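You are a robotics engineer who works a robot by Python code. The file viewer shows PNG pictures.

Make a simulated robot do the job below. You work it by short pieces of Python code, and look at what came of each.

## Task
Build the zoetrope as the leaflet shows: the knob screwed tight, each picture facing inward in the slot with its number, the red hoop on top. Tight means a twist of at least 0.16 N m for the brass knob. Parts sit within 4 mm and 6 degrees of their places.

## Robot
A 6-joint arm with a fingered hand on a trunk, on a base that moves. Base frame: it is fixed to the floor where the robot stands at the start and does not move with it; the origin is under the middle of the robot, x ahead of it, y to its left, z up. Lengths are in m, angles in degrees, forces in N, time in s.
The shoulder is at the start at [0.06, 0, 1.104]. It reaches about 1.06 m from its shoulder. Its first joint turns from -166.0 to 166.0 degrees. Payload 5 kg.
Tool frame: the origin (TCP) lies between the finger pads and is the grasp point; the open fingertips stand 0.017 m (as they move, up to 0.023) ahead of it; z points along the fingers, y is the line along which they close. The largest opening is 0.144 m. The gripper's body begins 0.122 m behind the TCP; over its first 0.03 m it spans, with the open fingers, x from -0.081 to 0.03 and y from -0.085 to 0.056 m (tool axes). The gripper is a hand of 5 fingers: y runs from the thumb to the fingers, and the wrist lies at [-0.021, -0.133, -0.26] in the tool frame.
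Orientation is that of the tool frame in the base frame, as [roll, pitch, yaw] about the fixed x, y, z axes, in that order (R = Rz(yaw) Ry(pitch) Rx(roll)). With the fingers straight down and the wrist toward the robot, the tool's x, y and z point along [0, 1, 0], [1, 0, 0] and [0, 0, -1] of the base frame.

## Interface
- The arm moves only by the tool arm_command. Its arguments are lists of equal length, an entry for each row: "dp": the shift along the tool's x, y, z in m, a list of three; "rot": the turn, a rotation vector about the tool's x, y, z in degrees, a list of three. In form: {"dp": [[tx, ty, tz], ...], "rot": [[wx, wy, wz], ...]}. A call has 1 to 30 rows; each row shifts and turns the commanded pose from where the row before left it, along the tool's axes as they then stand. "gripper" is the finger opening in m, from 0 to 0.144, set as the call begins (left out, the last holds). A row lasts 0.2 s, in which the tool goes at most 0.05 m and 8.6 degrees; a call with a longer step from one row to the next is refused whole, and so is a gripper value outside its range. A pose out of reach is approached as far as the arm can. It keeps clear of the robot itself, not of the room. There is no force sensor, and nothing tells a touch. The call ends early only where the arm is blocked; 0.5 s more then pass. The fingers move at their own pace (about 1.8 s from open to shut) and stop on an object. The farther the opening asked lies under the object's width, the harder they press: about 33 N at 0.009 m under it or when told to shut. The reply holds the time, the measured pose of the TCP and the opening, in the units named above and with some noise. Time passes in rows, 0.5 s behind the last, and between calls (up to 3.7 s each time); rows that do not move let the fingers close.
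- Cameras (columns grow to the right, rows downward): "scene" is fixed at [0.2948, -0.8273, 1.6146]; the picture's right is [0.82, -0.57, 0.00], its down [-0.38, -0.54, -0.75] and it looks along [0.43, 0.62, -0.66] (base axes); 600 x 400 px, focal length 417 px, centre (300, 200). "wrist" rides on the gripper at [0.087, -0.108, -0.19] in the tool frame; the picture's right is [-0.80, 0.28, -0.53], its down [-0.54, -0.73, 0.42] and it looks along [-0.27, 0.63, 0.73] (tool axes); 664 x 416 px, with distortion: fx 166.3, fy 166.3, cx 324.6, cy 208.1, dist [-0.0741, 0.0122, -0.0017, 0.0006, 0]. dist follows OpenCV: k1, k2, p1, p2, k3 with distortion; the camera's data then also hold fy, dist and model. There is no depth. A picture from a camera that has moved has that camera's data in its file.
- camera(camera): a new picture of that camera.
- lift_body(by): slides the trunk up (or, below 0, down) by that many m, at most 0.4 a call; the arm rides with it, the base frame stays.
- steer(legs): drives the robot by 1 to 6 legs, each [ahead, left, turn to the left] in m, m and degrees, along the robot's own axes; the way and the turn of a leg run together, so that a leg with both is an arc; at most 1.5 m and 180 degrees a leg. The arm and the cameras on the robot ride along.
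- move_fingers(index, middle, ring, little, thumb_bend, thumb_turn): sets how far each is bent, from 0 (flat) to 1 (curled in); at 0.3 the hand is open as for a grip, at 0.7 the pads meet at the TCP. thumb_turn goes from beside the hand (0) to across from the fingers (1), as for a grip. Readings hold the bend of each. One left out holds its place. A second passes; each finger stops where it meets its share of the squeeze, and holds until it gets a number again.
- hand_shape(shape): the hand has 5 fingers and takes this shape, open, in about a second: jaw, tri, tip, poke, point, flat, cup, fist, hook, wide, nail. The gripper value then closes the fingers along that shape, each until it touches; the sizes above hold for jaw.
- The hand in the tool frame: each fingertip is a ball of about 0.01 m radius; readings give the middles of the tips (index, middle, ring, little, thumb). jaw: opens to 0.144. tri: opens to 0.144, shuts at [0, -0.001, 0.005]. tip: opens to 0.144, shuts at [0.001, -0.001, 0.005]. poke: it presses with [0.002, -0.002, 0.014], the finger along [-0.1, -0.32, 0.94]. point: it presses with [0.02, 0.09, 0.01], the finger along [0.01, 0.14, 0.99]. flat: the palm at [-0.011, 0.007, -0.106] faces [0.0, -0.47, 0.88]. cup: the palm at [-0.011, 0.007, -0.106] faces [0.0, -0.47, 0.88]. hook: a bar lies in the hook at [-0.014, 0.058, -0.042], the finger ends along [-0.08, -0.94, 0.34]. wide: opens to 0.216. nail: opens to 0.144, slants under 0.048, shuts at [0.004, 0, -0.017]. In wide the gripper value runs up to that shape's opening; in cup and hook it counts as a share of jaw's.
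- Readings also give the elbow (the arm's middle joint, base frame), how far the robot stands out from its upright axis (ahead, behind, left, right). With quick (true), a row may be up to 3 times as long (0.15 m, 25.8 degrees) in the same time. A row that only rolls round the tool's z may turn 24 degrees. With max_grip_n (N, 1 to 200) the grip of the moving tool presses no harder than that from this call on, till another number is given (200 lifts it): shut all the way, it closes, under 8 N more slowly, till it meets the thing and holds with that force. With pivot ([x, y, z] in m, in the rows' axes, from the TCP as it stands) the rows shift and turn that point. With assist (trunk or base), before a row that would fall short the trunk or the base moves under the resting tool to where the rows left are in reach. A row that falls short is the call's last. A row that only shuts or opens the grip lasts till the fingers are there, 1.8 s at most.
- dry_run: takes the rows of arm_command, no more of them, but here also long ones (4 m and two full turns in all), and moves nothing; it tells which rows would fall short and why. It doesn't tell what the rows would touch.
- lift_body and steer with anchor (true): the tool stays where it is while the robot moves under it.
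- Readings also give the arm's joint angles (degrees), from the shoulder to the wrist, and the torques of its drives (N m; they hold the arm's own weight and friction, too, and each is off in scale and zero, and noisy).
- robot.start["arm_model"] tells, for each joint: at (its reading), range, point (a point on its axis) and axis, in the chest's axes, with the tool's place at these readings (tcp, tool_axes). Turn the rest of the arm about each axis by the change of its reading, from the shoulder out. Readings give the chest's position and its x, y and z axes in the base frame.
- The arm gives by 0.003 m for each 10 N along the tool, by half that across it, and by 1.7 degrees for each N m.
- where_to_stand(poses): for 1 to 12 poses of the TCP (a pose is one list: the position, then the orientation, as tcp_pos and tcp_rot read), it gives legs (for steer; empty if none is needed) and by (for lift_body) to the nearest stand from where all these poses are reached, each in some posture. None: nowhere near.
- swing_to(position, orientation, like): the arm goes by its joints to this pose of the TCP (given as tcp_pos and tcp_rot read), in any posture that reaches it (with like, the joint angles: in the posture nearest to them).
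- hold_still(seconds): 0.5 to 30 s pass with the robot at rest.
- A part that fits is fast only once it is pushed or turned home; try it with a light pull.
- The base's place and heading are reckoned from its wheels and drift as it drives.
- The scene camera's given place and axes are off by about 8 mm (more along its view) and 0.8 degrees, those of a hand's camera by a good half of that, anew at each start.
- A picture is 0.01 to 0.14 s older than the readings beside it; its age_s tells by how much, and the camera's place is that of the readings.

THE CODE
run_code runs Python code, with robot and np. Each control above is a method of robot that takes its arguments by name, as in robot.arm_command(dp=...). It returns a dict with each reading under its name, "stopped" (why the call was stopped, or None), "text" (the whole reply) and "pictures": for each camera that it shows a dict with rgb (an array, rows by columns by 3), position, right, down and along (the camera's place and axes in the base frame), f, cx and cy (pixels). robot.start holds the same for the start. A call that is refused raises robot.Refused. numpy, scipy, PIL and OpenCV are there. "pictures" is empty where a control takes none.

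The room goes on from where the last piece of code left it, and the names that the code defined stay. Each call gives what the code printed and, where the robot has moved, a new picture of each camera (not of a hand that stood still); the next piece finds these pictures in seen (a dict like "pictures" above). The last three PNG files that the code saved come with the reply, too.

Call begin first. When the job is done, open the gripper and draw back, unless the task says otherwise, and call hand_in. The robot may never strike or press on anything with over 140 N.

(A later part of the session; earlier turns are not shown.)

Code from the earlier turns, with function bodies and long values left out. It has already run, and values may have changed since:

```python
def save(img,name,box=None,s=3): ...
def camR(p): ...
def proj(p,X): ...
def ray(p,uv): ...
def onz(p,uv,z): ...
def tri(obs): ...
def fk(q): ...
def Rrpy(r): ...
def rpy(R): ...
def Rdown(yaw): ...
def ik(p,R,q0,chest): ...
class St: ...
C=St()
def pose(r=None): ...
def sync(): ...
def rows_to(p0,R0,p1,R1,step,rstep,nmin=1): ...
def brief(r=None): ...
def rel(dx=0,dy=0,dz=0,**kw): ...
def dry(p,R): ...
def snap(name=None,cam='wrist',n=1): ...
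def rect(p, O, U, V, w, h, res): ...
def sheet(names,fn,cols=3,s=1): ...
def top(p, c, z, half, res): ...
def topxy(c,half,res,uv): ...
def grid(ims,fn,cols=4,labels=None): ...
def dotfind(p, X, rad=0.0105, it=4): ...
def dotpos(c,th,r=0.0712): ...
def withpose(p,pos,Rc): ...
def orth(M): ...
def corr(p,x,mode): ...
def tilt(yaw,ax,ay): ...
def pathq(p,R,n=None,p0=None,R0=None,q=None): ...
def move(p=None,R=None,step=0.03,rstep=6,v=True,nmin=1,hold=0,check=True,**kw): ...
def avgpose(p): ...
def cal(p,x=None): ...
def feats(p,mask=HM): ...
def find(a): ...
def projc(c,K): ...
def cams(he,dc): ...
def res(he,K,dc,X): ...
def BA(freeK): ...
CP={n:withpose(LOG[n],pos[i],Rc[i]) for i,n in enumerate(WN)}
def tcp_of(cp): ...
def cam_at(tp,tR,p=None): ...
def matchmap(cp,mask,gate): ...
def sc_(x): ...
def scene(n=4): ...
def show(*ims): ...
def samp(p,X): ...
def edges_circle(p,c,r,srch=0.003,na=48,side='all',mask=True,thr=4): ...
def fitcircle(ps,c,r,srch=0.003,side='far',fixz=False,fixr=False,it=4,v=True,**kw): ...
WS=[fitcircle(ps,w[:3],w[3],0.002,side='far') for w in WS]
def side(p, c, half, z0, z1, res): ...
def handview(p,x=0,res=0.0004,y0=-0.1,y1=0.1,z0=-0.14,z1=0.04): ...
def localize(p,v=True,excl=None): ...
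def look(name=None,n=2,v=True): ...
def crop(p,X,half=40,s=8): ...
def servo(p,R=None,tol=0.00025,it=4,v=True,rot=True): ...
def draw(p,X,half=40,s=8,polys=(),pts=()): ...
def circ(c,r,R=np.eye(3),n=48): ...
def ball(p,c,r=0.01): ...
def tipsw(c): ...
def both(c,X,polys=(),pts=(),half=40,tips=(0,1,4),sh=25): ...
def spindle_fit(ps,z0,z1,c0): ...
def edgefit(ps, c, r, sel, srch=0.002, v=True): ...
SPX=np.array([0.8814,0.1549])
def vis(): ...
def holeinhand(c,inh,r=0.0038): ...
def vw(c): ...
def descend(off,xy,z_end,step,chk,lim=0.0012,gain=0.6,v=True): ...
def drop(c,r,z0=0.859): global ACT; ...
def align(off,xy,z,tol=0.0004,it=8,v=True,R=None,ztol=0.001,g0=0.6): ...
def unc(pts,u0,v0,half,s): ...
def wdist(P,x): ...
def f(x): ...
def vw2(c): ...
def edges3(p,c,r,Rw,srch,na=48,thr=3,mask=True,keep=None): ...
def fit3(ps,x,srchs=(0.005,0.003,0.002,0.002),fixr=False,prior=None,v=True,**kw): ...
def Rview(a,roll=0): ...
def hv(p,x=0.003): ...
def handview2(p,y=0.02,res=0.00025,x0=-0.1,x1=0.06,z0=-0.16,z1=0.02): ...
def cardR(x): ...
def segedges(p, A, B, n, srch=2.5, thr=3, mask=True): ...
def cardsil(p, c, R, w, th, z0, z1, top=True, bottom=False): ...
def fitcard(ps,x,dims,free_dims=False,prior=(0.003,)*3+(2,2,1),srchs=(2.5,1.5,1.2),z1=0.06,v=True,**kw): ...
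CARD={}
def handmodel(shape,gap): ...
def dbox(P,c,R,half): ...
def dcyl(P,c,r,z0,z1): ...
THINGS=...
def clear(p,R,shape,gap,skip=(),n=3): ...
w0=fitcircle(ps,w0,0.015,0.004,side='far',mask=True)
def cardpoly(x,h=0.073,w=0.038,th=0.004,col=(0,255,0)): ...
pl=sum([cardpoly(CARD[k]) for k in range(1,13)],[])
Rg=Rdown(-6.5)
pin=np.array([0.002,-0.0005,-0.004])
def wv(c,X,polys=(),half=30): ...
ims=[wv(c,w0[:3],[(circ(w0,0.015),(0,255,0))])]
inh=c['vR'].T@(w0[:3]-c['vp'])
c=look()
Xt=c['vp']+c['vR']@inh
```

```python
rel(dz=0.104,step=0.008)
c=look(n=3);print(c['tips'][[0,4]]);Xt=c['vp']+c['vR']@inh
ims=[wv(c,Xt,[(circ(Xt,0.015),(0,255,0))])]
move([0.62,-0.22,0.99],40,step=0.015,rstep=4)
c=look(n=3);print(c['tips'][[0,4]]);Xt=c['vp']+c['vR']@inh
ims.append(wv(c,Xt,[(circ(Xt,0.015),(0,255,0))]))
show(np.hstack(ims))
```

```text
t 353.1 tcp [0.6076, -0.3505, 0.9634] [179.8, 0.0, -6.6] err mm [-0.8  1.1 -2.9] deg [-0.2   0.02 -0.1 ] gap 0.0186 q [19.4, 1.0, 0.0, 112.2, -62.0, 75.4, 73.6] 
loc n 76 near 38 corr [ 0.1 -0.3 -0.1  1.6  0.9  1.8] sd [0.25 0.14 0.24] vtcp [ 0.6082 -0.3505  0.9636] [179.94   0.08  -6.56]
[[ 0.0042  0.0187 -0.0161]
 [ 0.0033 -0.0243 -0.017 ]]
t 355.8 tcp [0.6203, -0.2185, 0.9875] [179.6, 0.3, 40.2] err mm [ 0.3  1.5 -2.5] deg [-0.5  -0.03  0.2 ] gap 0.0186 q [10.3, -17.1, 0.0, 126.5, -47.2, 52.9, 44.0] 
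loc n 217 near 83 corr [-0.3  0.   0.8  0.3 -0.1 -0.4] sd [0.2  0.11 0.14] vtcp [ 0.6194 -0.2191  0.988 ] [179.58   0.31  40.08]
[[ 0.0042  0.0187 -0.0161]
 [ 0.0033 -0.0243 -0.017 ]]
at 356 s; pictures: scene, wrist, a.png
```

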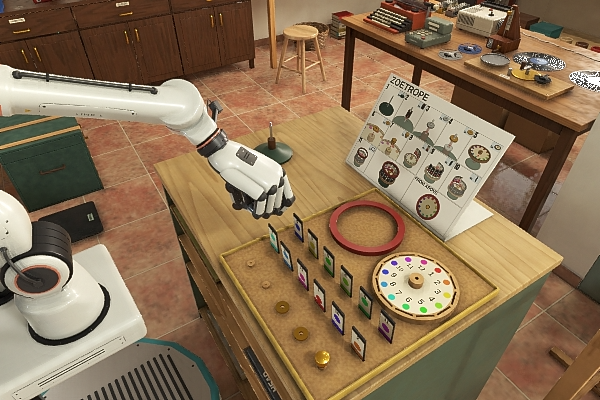

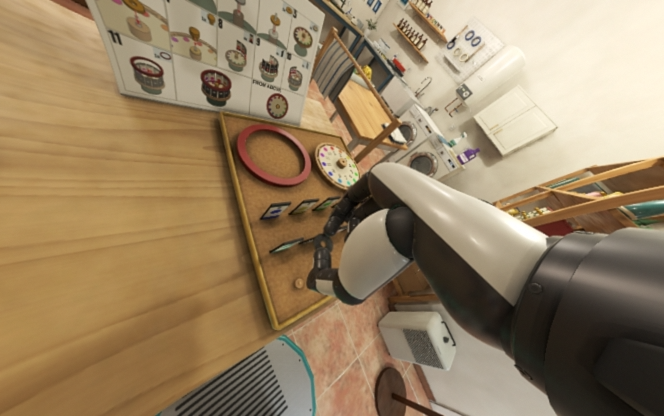

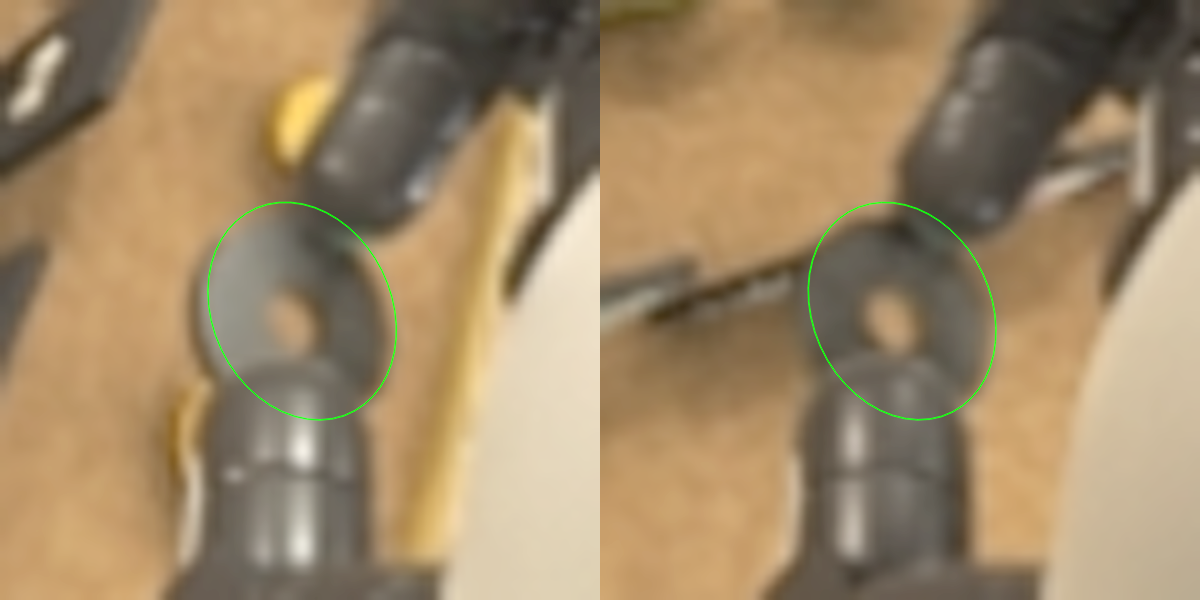

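```python
move([0.80,0.03,0.99],80,step=0.02,rstep=4)
move([SPX[0]-0.03,SPX[1]-0.06,0.975],90,step=0.015,hold=1)
c=look(n=4);s=scene(6)
def holecent(p,Xm,R=np.eye(3),rad=0.006):
    # centroid of what differs from the washer's face, in the plane through Xm
    res=0.0002;half=0.009;X=np.array(Xm,float)
    for k in range(4):
        im=rect(p,X-half*R[:,0]-half*R[:,1],R[:,0],R[:,1],2*half,2*half,res).astype(float);n=im.shape[0]
        yy,xx=np.mgrid[:n,:n];cc=half/res;rr=np.hypot(xx-cc,yy-cc)*res
        bg=np.median(im[(rr>0.006)&(rr<0.008)],0);fg=np.median(im[rr<0.0015],0);d=fg-bg
        a=((im-bg)@d)/(d@d+1e-6);w=np.clip((a-0.35)/0.5,0,1)*(rr<rad)
        X=X+R[:,0]*((w*xx).sum()/w.sum()-cc)*res+R[:,1]*((w*yy).sum()/w.sum()-cc)*res
    return X,np.sqrt(w.sum()*res*res/np.pi),np.linalg.norm(d)
mid=np.array([0.003,-0.0025,-0.0066])
Xm,rr,dd=holecent(c,c['vp']+c['vR']@mid,c['vR']);mid=c['vR'].T@(Xm-c['vp']);print(mid,rr,dd)
pl=[(circ(Xm+[0,0,0.002],0.015),(0,255,0)),(circ(Xm-[0,0,0.002],0.015),(255,255,0))]
show(np.vstack([both(c,Xm,pl,half=24,sh=12,tips=(0,4)),both(c,Xm,[],half=24,sh=12,tips=())]))
```

```text
t 360.1 tcp [0.7997, 0.0291, 0.9857] [-180.0, 0.0, 79.9] err mm [-0.3 -0.9 -4.3] deg [ 0.   0.  -0.1] gap 0.0186 q [-11.9, 7.5, 0.0, 101.4, -32.8, 44.4, 23.4] 
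t 361.9 tcp [0.8498, 0.0971, 0.973] [-179.9, 0.1, 90.0] err mm [-1.6  2.2 -2. ] deg [-0.1  0.1 -0. ] gap 0.0186 q [-15.3, 17.6, 0.0, 90.4, -26.5, 43.1, 13.6] 
loc n 278 near 36 corr [ 0.4  0.  -0.9  0.5  0.3 -1.1] sd [0.1  0.11 0.15] vtcp [0.8503 0.0963 0.9715] [-179.86    0.05   89.91]
[ 0.0016 -0.0025 -0.0066] 0.0034412327672416277 125.3036312322991
at 362 s; pictures: scene, wrist, a.png
```

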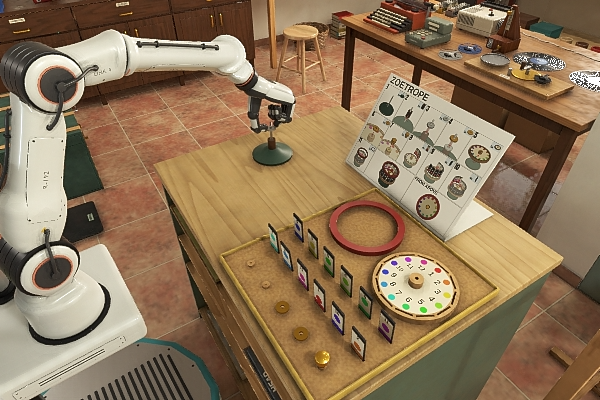

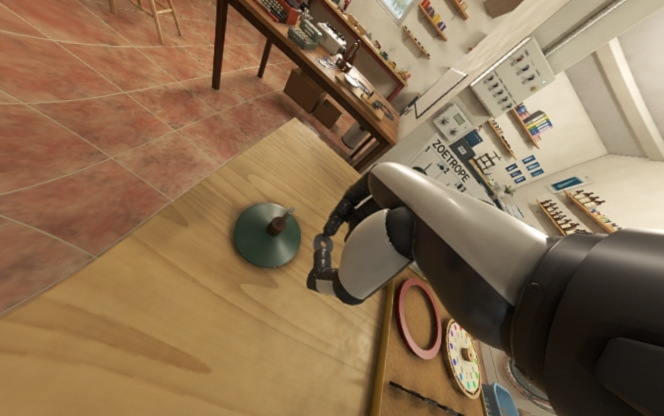

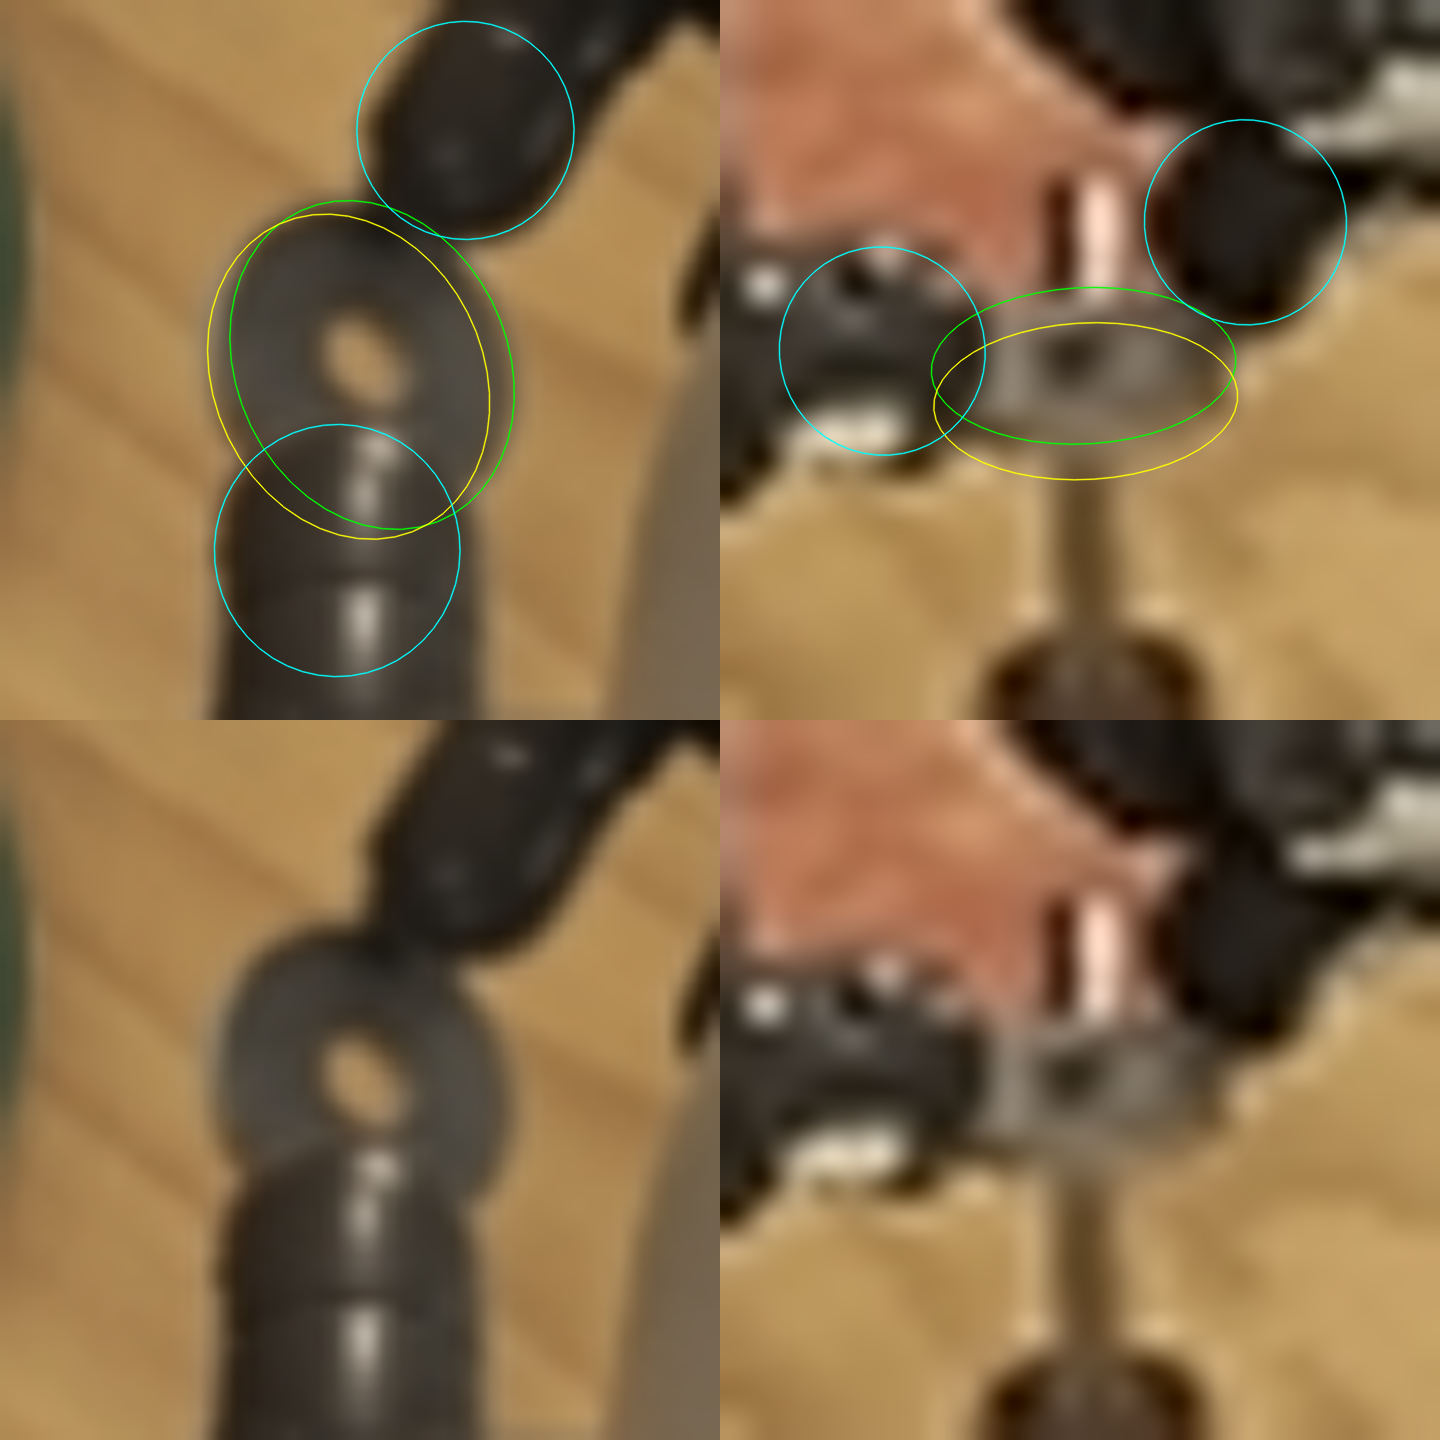

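```python
def along(c,mid,z):
    Xm=c['vp']+c['vR']@mid;d=c['vR'].T@(Xm-c['position']);return mid+d*(z-mid[2])/d[2]
mid=along(c,mid,-0.0074);print(mid)
move(np.r_[SPX,0.972]-C.R@mid+[0,0,0.003],step=0.01,hold=1)
c=align(mid,SPX,0.9655,tol=0.0004,it=10)
def wview(c):
    Xm=c['vp']+c['vR']@mid
    pl=[(circ(Xm+[0,0,0.002],0.015),(0,255,0)),(np.array([np.r_[SPX,0.9],np.r_[SPX,0.961]]),(255,0,0))]
    s=scene(3)
    return np.vstack([wv(c,Xm,pl,half=20),draw(s,Xm,12,25,pl)])
ims=[wview(c)]
c=descend(mid,SPX,0.958,0.0025,lambda c:np.zeros(3))
ims.append(wview(c));print(c['tips'][[0,4]])
show(np.hstack(ims))
```

```text
[ 0.002  -0.003  -0.0074]
t 364.4 tcp [0.8869, 0.1535, 0.9633] [-179.8, 0.0, 89.9] err mm [ 2.5  0.6 -4.3] deg [ 0.   0.2 -0.1] gap 0.0186 q [-19.7, 26.4, 0.0, 79.1, -30.5, 47.3, 17.8] 
  align 0 err [-2.13 -0.99 -3.87] [0. 0. 0.]
  align 1 err [0.99 0.31 0.42] [0. 0. 0.]
  align 2 err [ 0.85 -0.52 -1.53] [0. 0. 0.]
  align 3 err [ 0.9  -0.41 -1.24] [0. 0. 0.]
  align 4 err [ 0.41 -0.72 -1.13] [0. 0. 0.]
  align 5 err [0.68 0.02 1.18] [0. 0. 0.]
  align 6 err [ 0.61 -0.79  0.43] [0. 0. 0.]
  align 7 err [ 0.66 -0.67  0.28] [0. 0. 0.]
  align 8 err [-0.13  0.51 -0.42] [0. 0. 0.]
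  align 9 err [-1.38 -0.5  -1.35] [0. 0. 0.]
  align 10 err [ 0.47  1.98 -0.35] [0. 0. 0.]
z 0.9636 xy [-0.7 -0.9] lag [ 1.1 -0.4  3.1] shift [0. 0. 0.] tipz [-16.1 -80.9 -17. ] T -31.72 -18.21
z 0.9602 xy [0.6 0.1] lag [ 0.2 -1.   3.9] shift [0. 0. 0.] tipz [-16.1 -80.9 -17. ] T -32.9 -18.21
z 0.9585 xy [-0.3  0.4] lag [ 0.7 -1.3  3.4] shift [0. 0. 0.] tipz [-16.1 -80.9 -17. ] T -32.9 -17.67
[[ 0.0042  0.0187 -0.0161]
 [ 0.0033 -0.0243 -0.017 ]]
at 372 s; pictures: scene, wrist, a.png
```

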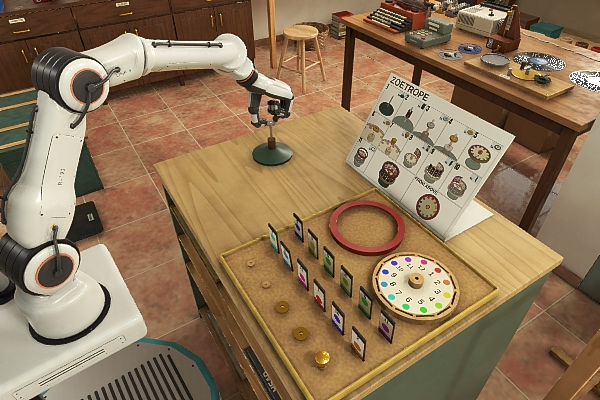

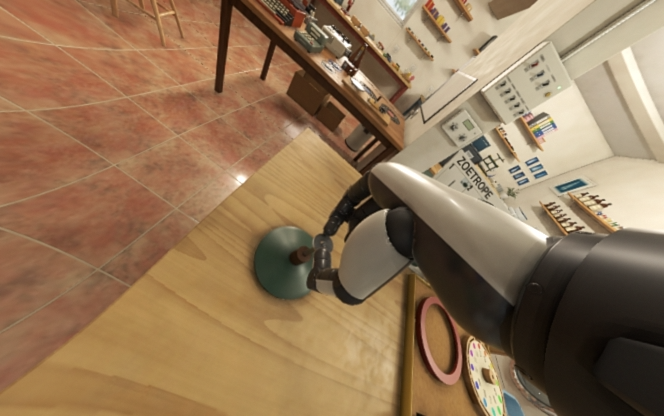

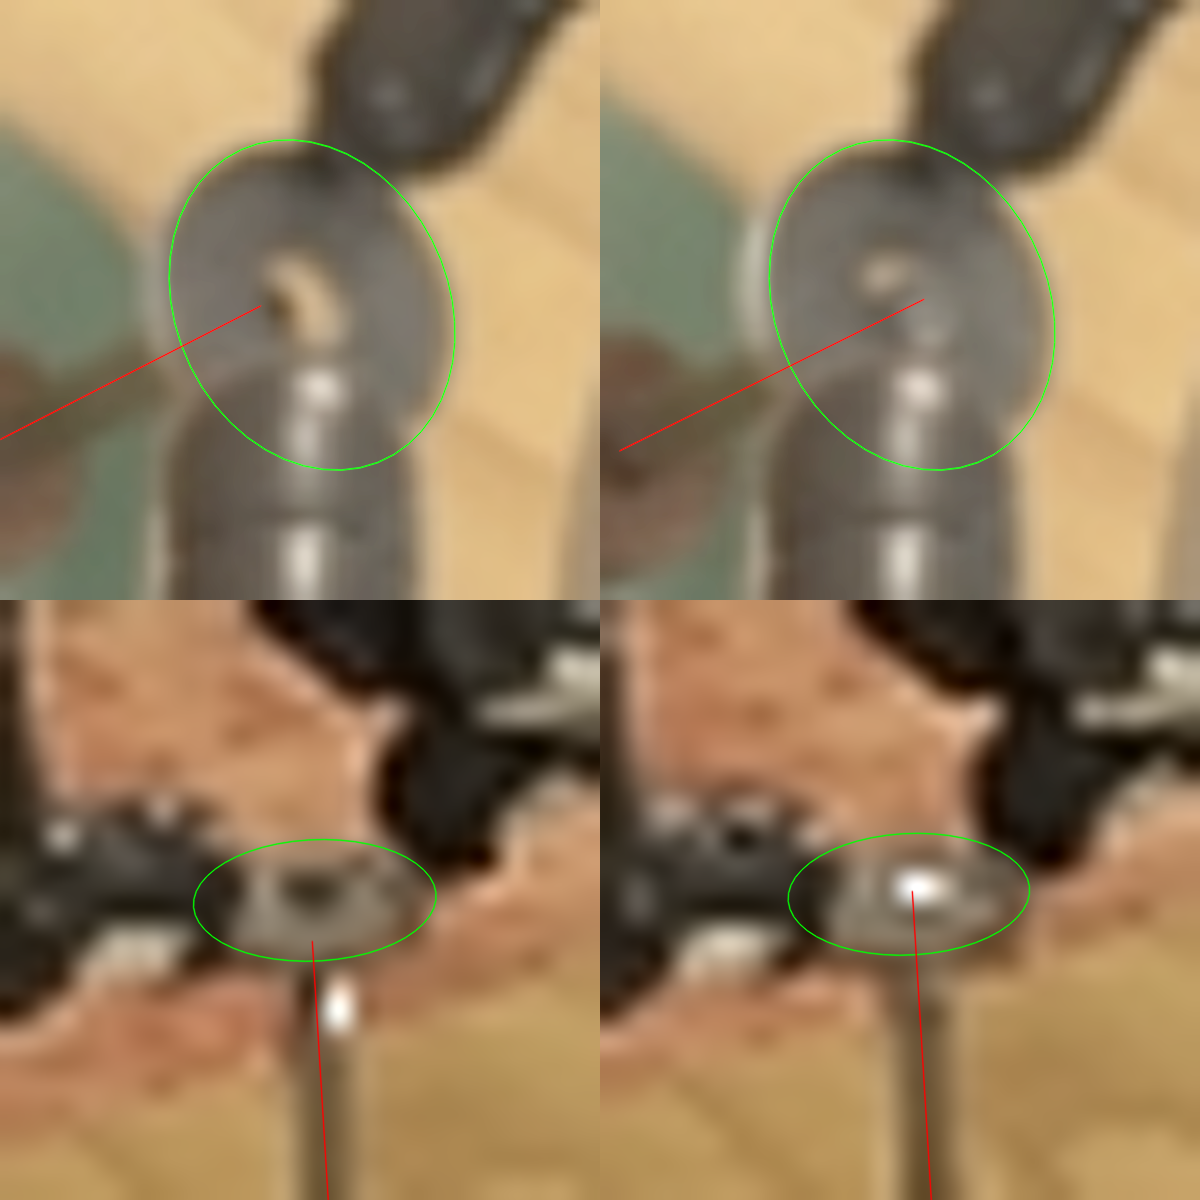

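```python
c=descend(mid,SPX,0.935,0.005,lambda c:np.zeros(3),gain=0.5)
ims=[wview(c)]
c=descend(mid,SPX,0.908,0.006,lambda c:np.zeros(3),gain=0.5)
ims.append(wview(c));print(c['tips'])
move(gripper=0.044,hold=5)
c=look();ims.append(wview(c))
move([C.p[0],C.p[1],0.985],step=0.015)
c=look('a_w0');s=scene(6)
show(np.hstack(ims),np.hstack([side(p,SPX,0.03,0.86,0.97,0.00015) for p in (c,s)]))
```

```text
z 0.9528 xy [ 0.6 -0.4] lag [-0.  -0.7  4.1] shift [0. 0. 0.] tipz [-16.1 -80.9 -17. ] T -33.09 -17.7
z 0.9480 xy [ 0.2 -0.5] lag [ 0.1 -0.4  3.9] shift [0. 0. 0.] tipz [-16.1 -80.9 -17. ] T -32.75 -17.65
z 0.9442 xy [ 0.5 -0.4] lag [-0.3 -0.2  2.7] shift [0. 0. 0.] tipz [-16.1 -80.9 -17.4] T -32.21 -18.02
z 0.9378 xy [ 0.6 -0.1] lag [-0.6 -0.3  4.1] shift [0. 0. 0.] tipz [-16.1 -80.9 -17.4] T -32.45 -18.13
z 0.9346 xy [0.2 0.2] lag [-0.6 -0.5  4.5] shift [0. 0. 0.] tipz [-16.1 -80.9 -17.4] T -32.87 -17.58
z 0.9276 xy [-0.5 -0.3] lag [0.  0.  5.5] shift [0. 0. 0.] tipz [-16.1 -80.9 -17. ] T -33.15 -17.52
z 0.9235 xy [-0.9  0.1] lag [ 0.7 -0.3  3.6] shift [0. 0. 0.] tipz [-16.1 -80.9 -18.3] T -31.45 -16.8
z 0.9176 xy [-0.2 -0.1] lag [ 0.4 -0.1  3.5] shift [0. 0. 0.] tipz [-15.9 -80.9 -18.3] T -31.59 -17.52
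z 0.9109 xy [ 0.1 -0.1] lag [ 0.2 -0.1  4.2] shift [0. 0. 0.] tipz [-15.9 -80.9 -18.3] T -32.57 -17.66
z 0.9081 xy [0.1 0.2] lag [ 0.1 -0.3  4.2] shift [0. 0. 0.] tipz [-15.9 -80.9 -18.3] T -33.18 -17.87
[[ 0.0042  0.0176 -0.0159]
 [-0.0113 -0.0042 -0.0809]
 [-0.0363 -0.0079 -0.0915]
 [-0.0524 -0.0088 -0.098 ]
 [ 0.0027 -0.024  -0.0183]]
t 381.3 tcp [0.8846, 0.1528, 0.9004] [-179.9, 0.0, 89.9] err mm [-0.   0.  -4.4] deg [ 0.   0.1 -0.1] gap 0.0421 q [-19.7, 28.7, 0.0, 84.6, -31.6, 38.7, 24.5] 
loc n 220 near 26 corr [-0.1  0.1  0.8 -0.3  0.2  0.5] sd [0.14 0.17 0.14] vtcp [0.8847 0.153  0.9008] [-179.88    0.     89.88]
t 382.9 tcp [0.884, 0.1531, 0.9818] [-179.9, 0.0, 89.9] err mm [-0.6  0.3 -3.2] deg [ 0.   0.1 -0.1] gap 0.0421 q [-19.7, 25.6, 0.0, 77.7, -30.5, 49.7, 16.0] 
loc n 273 near 19 corr [ 0.8 -0.8 -0.   0.4 -0.7 -0.2] sd [0.13 0.15 0.19] vtcp [0.8849 0.1529 0.9818] [-179.95    0.01   89.85]
at 383 s; pictures: scene, wrist, a.png, b.png
```

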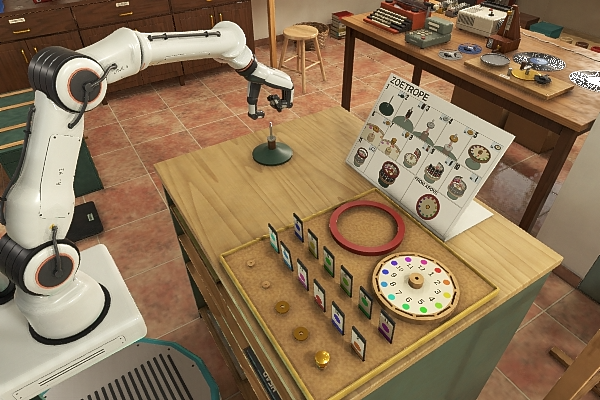

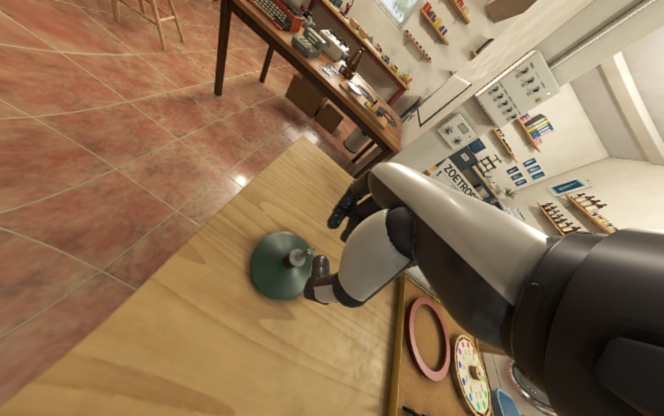

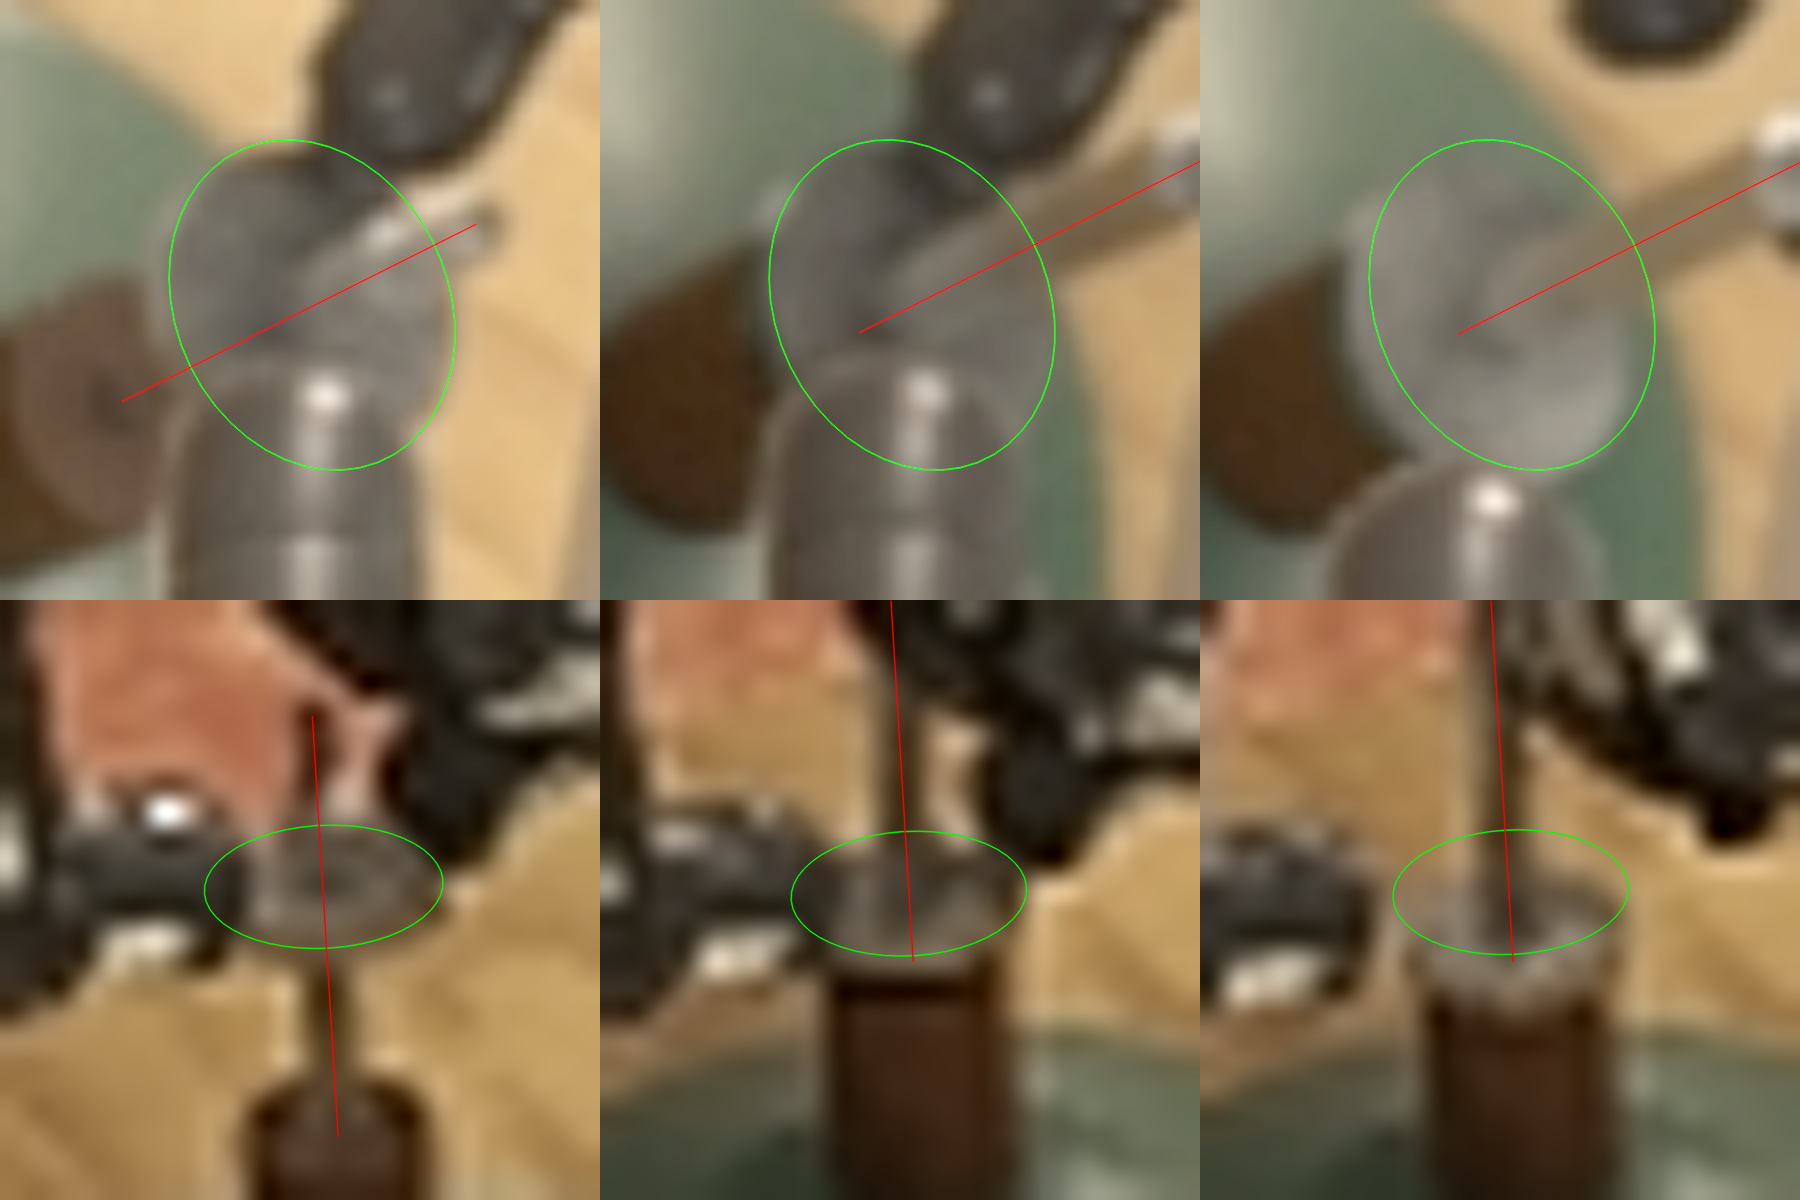

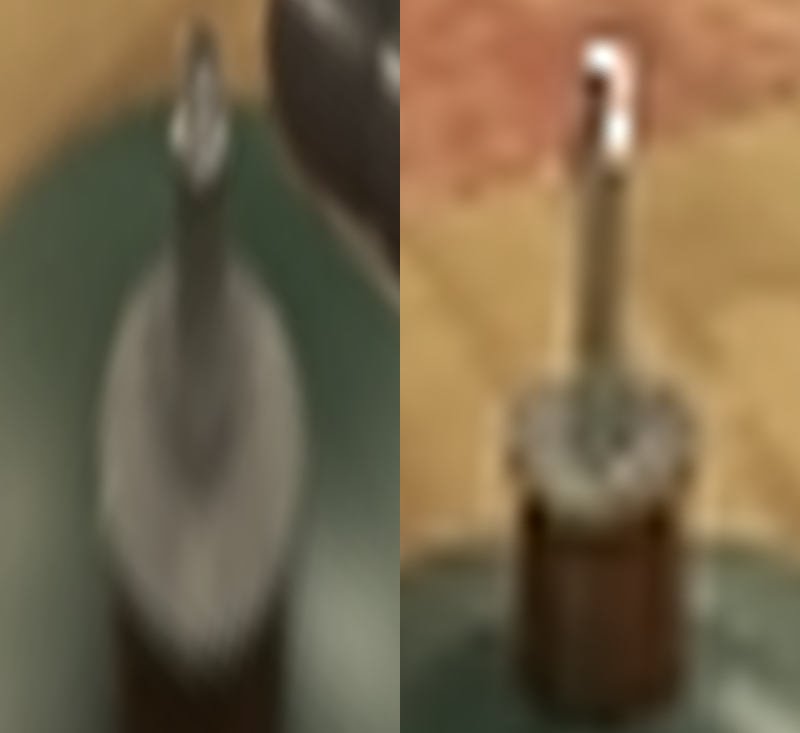

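```python
C.p=C.p-np.array([0,-0.0005,0.0035])
del THINGS['w0']
for y in [5,10,15,20,25]: print(y,clear(np.r_[WS[1][:2],0.86]-Rdown(y)@[0.002,0,0],Rdown(y),'nail',0.04,skip=['w1']))
def nailpick(w,yaw):
    global inh
    Rg=Rdown(yaw);pin=np.array([0.003,-0.002,-0.004])
    move(np.r_[w[:2],0.975]-Rg@pin,Rg,gripper=0.04)
    c=align(pin,w[:2],0.96,tol=0.001,R=Rg,it=2,v=False)
    move(C.p+[0,0,-0.07],step=0.012,hold=1)
    c=descend(pin,w[:2],0.872,0.007,lambda c:np.zeros(3),v=False)
    c=align(pin,w[:2],0.864,tol=0.0008,ztol=0.0005,it=8,v=True,g0=0.5)
    ims=[wv(c,w[:3],[(circ(w,0.015),(0,255,0))])]
    print(c['tips'][[0,4]])
    return c,ims
move([0.72,-0.1,0.99],60)
c,ims=nailpick(WS[1],15)
show(np.hstack(ims))
```

```text
5 [('ped0', 9.2), ('w2', 10.1), ('rim', 29.2)]
10 [('ped0', 11.7), ('w2', 12.0), ('rim', 25.0)]
15 [('w2', 14.5), ('ped0', 15.1), ('rim', 21.2)]
20 [('w2', 17.7), ('rim', 17.9), ('ped0', 19.1)]
25 [('rim', 15.1), (1, 18.2), ('w2', 21.2)]
t 386.1 tcp [0.7213, -0.0988, 0.9898] [179.9, 0.3, 59.8] err mm [ 1.3  1.2 -0.2] deg [-0.31  0.06 -0.2 ] gap 0.0421 q [-2.9, -5.1, 0.0, 114.9, -42.6, 48.8, 37.5] 
t 388.8 tcp [0.5602, -0.3715, 0.9723] [-179.7, -0.2, 15.4] err mm [0.7 4.2 1.3] deg [ 0.34 -0.11  0.4 ] gap 0.0399 q [30.0, -11.4, 0.0, 123.5, -49.8, 53.4, 50.9] 
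  align 2 err [-0.04  0.14  0.02] [ 0.01 -0.06  0.16]
t 392.7 tcp [0.5597, -0.3751, 0.885] [-180.0, 0.1, 14.9] err mm [-0.4  1.6  0.4] deg [-0.1   0.09  0.16] gap 0.0399 q [29.9, -4.9, 0.0, 130.5, -57.6, 41.8, 68.8] 
  align 0 err [-0.23  0.5  -7.63] [0. 0. 0.]
  align 1 err [ 0.64 -0.28  0.25] [0. 0. 0.]
[[ 0.0026  0.0298 -0.0163]
 [ 0.0033 -0.031  -0.0193]]
at 396 s; pictures: scene, wrist, a.png
```

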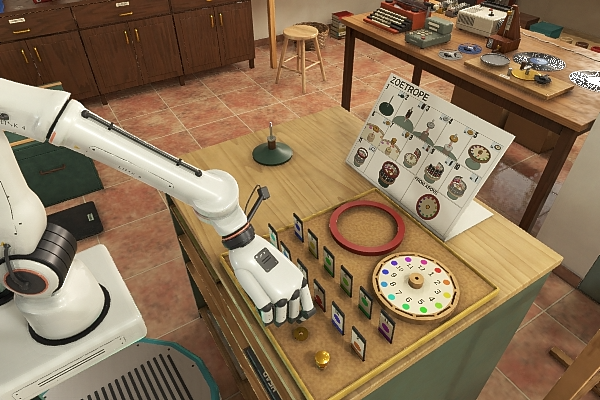

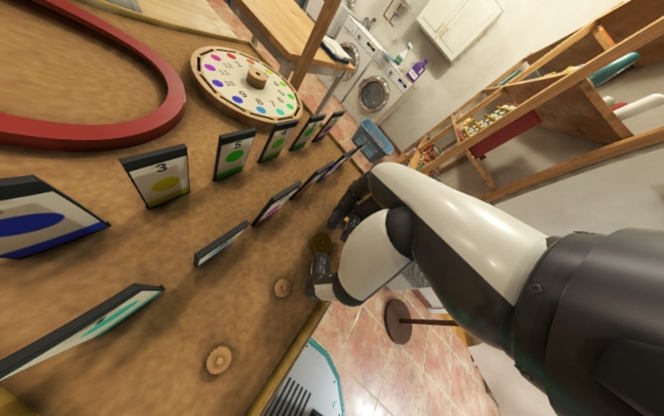

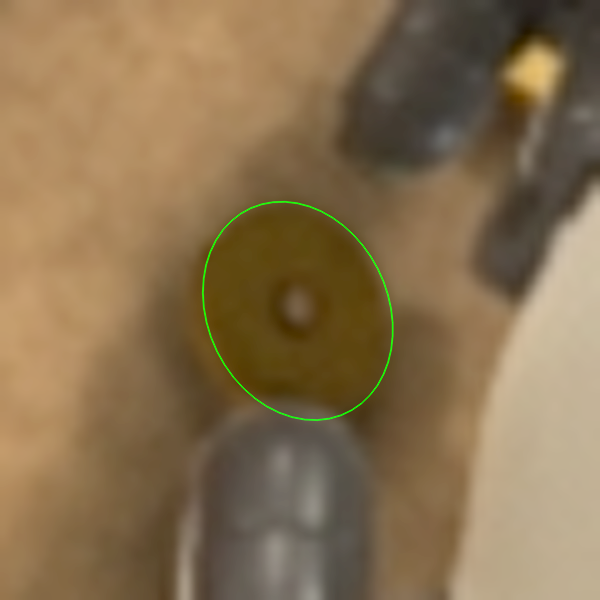

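```python
rel(dz=0.035,step=0.012,v=False)
for g in [0.023,0.04,0.06,0.04,0.023,0.06,0.04,0.023,0.06,0.04]:
    move(gripper=g,hold=4,v=False,max_grip_n=5);t=np.array(C.last['fingertips']);print(g,t[0],t[4],C.last['bend'])
```

```text
0.023 [ 0.0038  0.0223 -0.0162] [ 0.0024 -0.023  -0.0172] [0.72, 0.93, 0.95, 0.96, 0.49, 1.0]
0.04 [ 0.0024  0.0301 -0.0165] [ 0.0019 -0.031  -0.0174] [0.7, 0.93, 0.95, 0.96, 0.48, 1.0]
0.06 [ 0.0005  0.0395 -0.0053] [ 0.     -0.0421 -0.0073] [0.57, 0.93, 0.95, 0.96, 0.48, 1.0]
0.04 [ 0.0037  0.03   -0.0167] [ 0.0015 -0.0317 -0.0178] [0.7, 0.93, 0.95, 0.96, 0.48, 1.0]
0.023 [ 0.0043  0.023  -0.0154] [ 0.0038 -0.0229 -0.0185] [0.72, 0.93, 0.95, 0.96, 0.49, 1.0]
0.06 [-0.0003  0.0396 -0.0053] [-0.0007 -0.0406 -0.0078] [0.57, 0.93, 0.95, 0.96, 0.48, 1.0]
0.04 [ 0.0029  0.0308 -0.0162] [ 0.0019 -0.0305 -0.0177] [0.7, 0.93, 0.95, 0.96, 0.48, 1.0]
0.023 [ 0.0039  0.0223 -0.016 ] [ 0.0028 -0.0231 -0.0179] [0.72, 0.93, 0.95, 0.96, 0.48, 1.0]
0.06 [-0.0002  0.04   -0.0054] [-0.0004 -0.0409 -0.0066] [0.57, 0.93, 0.95, 0.96, 0.48, 1.0]
0.04 [ 0.0031  0.0298 -0.0159] [ 0.0032 -0.031  -0.0174] [0.7, 0.93, 0.95, 0.96, 0.48, 1.0]
at 416 s; pictures: scene, wrist
```

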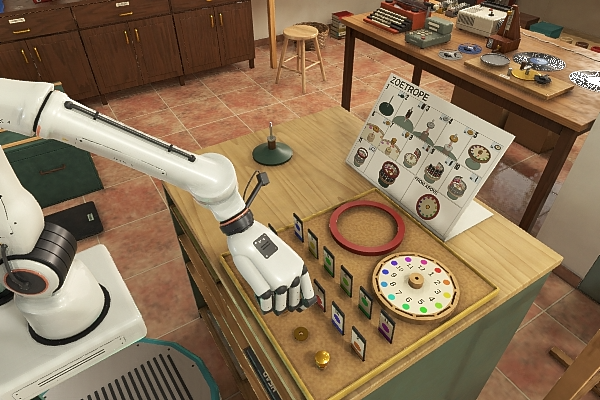

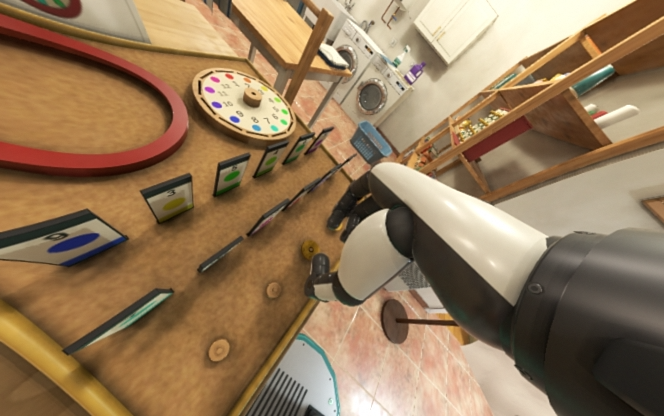

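```python
pin=np.array([0.003,-0.002,-0.004]);w=WS[1]
def nailclose(w):
    global inh
    c=descend(pin,w[:2],0.870,0.008,lambda c:np.zeros(3),v=False)
    c=align(pin,w[:2],0.8634,tol=0.0008,ztol=0.0005,it=8,v=True,g0=0.5)
    ims=[wv(c,w[:3],[(circ(w,0.015),(0,255,0))])]
    move(gripper=0.0,max_grip_n=5,hold=8)
    c=look();print(c['tips'][[0,4]])
    ims.append(wv(c,w[:3],[(circ(w,0.015),(0,255,0))]))
    inh=c['vR'].T@(w[:3]-c['vp']);print(inh)
    rel(dz=0.008,step=0.004,hold=1)
    c=look();print(c['tips'][[0,4]]);Xt=c['vp']+c['vR']@inh
    ims.append(wv(c,Xt,[(circ(Xt,0.015),(0,255,0))]))
    show(np.hstack(ims));return c
c=nailclose(w)
```

```text
align 0 err [ 0.79 -0.36 -6.47] [0. 0. 0.]
  align 1 err [ 0.2  -0.26  0.84] [0. 0. 0.]
  align 2 err [-0.15  0.09  0.02] [0. 0. 0.]
t 424.4 tcp [0.5605, -0.376, 0.8601] [-180.0, 0.0, 14.9] err mm [ 1.1 -0.9  1.8] deg [-0.07 -0.01  0.16] gap 0.0186 q [30.0, -2.4, 0.0, 132.1, -61.1, 38.5, 74.9] 
loc n 62 near 19 corr [-0.2 -0.1 -0.4 -0.2  0.   0.7] sd [0.17 0.11 0.2 ] vtcp [ 0.56   -0.3759  0.8598] [-179.99    0.08   14.86]
[[ 0.0039  0.0188 -0.0154]
 [ 0.0047 -0.0243 -0.0168]]
[ 0.0025 -0.0024 -0.0083]
t 425.1 tcp [0.5593, -0.3778, 0.866] [-180.0, 0.0, 14.9] err mm [-0.1 -2.7 -0.3] deg [-0.07 -0.01  0.16] gap 0.0186 q [30.1, -3.3, 0.0, 131.6, -59.8, 39.4, 72.8] 
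loc n 56 near 17 corr [ 0.3  0.9  0.9 -1.9 -0.1  0.2] sd [0.19 0.13 0.25] vtcp [ 0.5595 -0.3765  0.8677] [179.92   0.02  14.9 ]
[[ 0.0039  0.0188 -0.0154]
 [ 0.0047 -0.0243 -0.0168]]
at 425 s; pictures: scene, wrist, a.png
```

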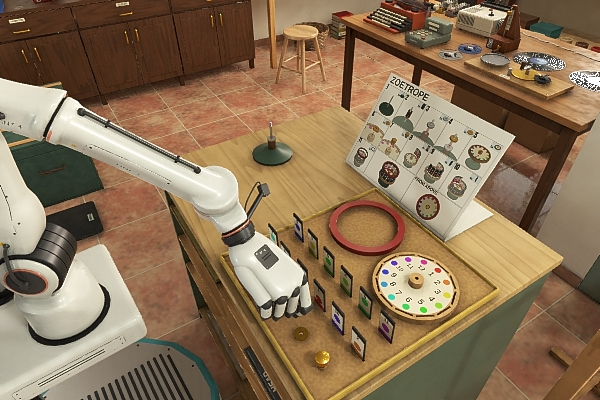

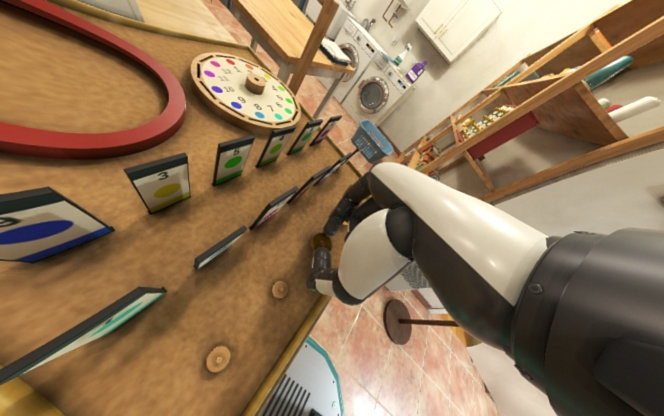

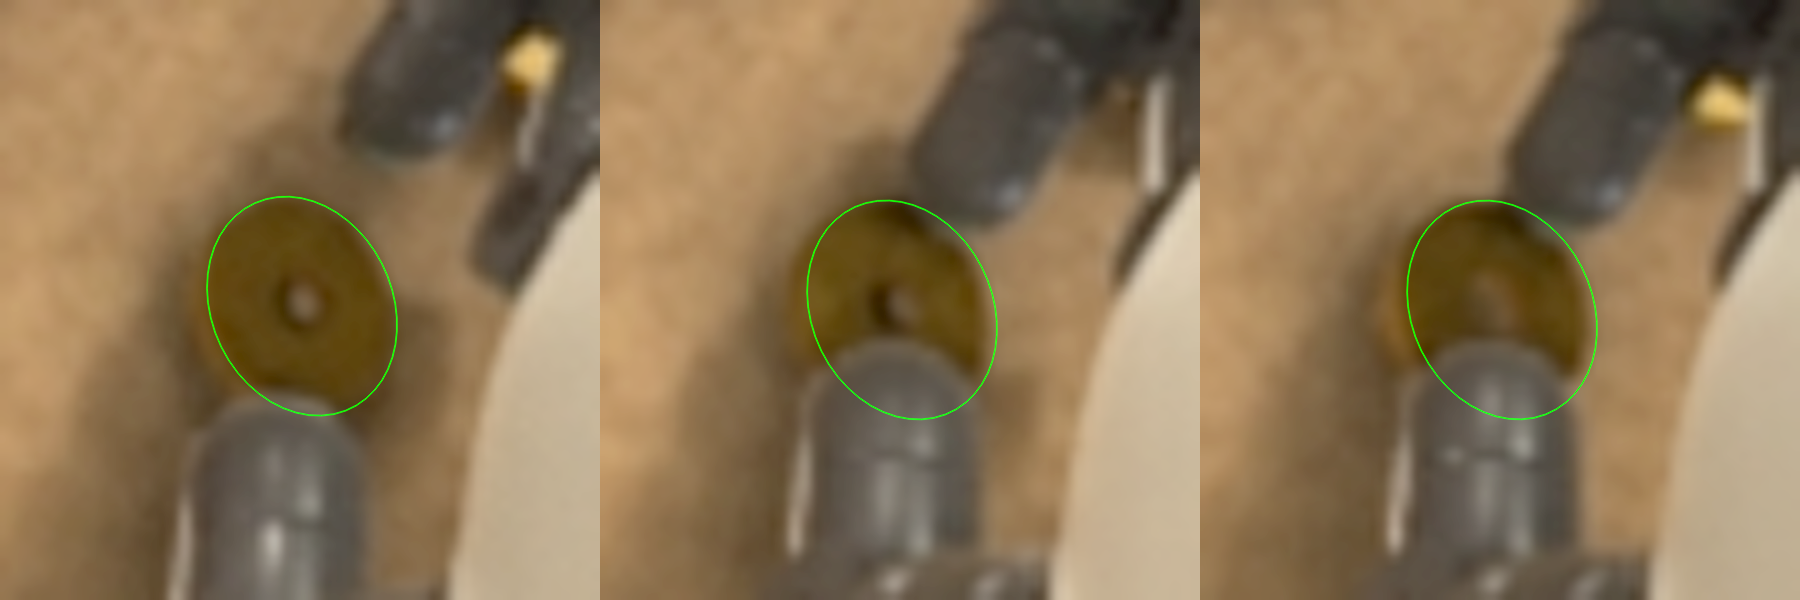

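```python
def nailcarry(yawmid=40):
    global mid
    rel(dz=0.10,step=0.008,v=False)
    move([0.64,-0.22,0.99],yawmid,step=0.015,rstep=4,v=False)
    move([0.80,0.03,0.99],80,step=0.02,rstep=4,v=False)
    move([SPX[0]-0.07,SPX[1]-0.05,0.975],90,step=0.015,hold=1)
    c=look(n=4)
    mid=np.array([0.003,-0.0025,-0.0068])
    Xm,rr,dd=holecent(c,c['vp']+c['vR']@mid,c['vR']);mid=c['vR'].T@(Xm-c['vp']);print(mid,rr,dd,c['tips'][[0,4]])
    pl=[(circ(Xm+[0,0,0.002],0.015),(0,255,0)),(circ(Xm-[0,0,0.002],0.015),(255,255,0))]
    show(np.vstack([both(c,Xm,pl,half=24,sh=12,tips=(0,4)),both(c,Xm,[],half=24,sh=12,tips=())]))
    return c
del THINGS['w1'];THINGS['ped1']=(WS[1],0.009,0.856,0.866)
c=nailcarry()
```

```text
t 436.8 tcp [0.811, 0.1047, 0.9763] [-179.9, 0.2, 90.3] err mm [-0.4 -0.2  1.3] deg [-0.2  0.1  0.3] gap 0.018 q [-17.3, 11.9, 0.0, 97.2, -28.4, 42.3, 16.9] 
loc n 319 near 47 corr [ 0.4 -0.4  0.1 -0.   0.4 -0.9] sd [0.1  0.12 0.16] vtcp [0.8114 0.1045 0.9763] [-179.94    0.19   90.27]
[ 0.0041 -0.0034 -0.0068] 0.0035292659997870277 127.28707711311466 [[ 0.0044  0.0183 -0.0154]
 [ 0.005  -0.0235 -0.0174]]
at 437 s; pictures: scene, wrist, a.png
```

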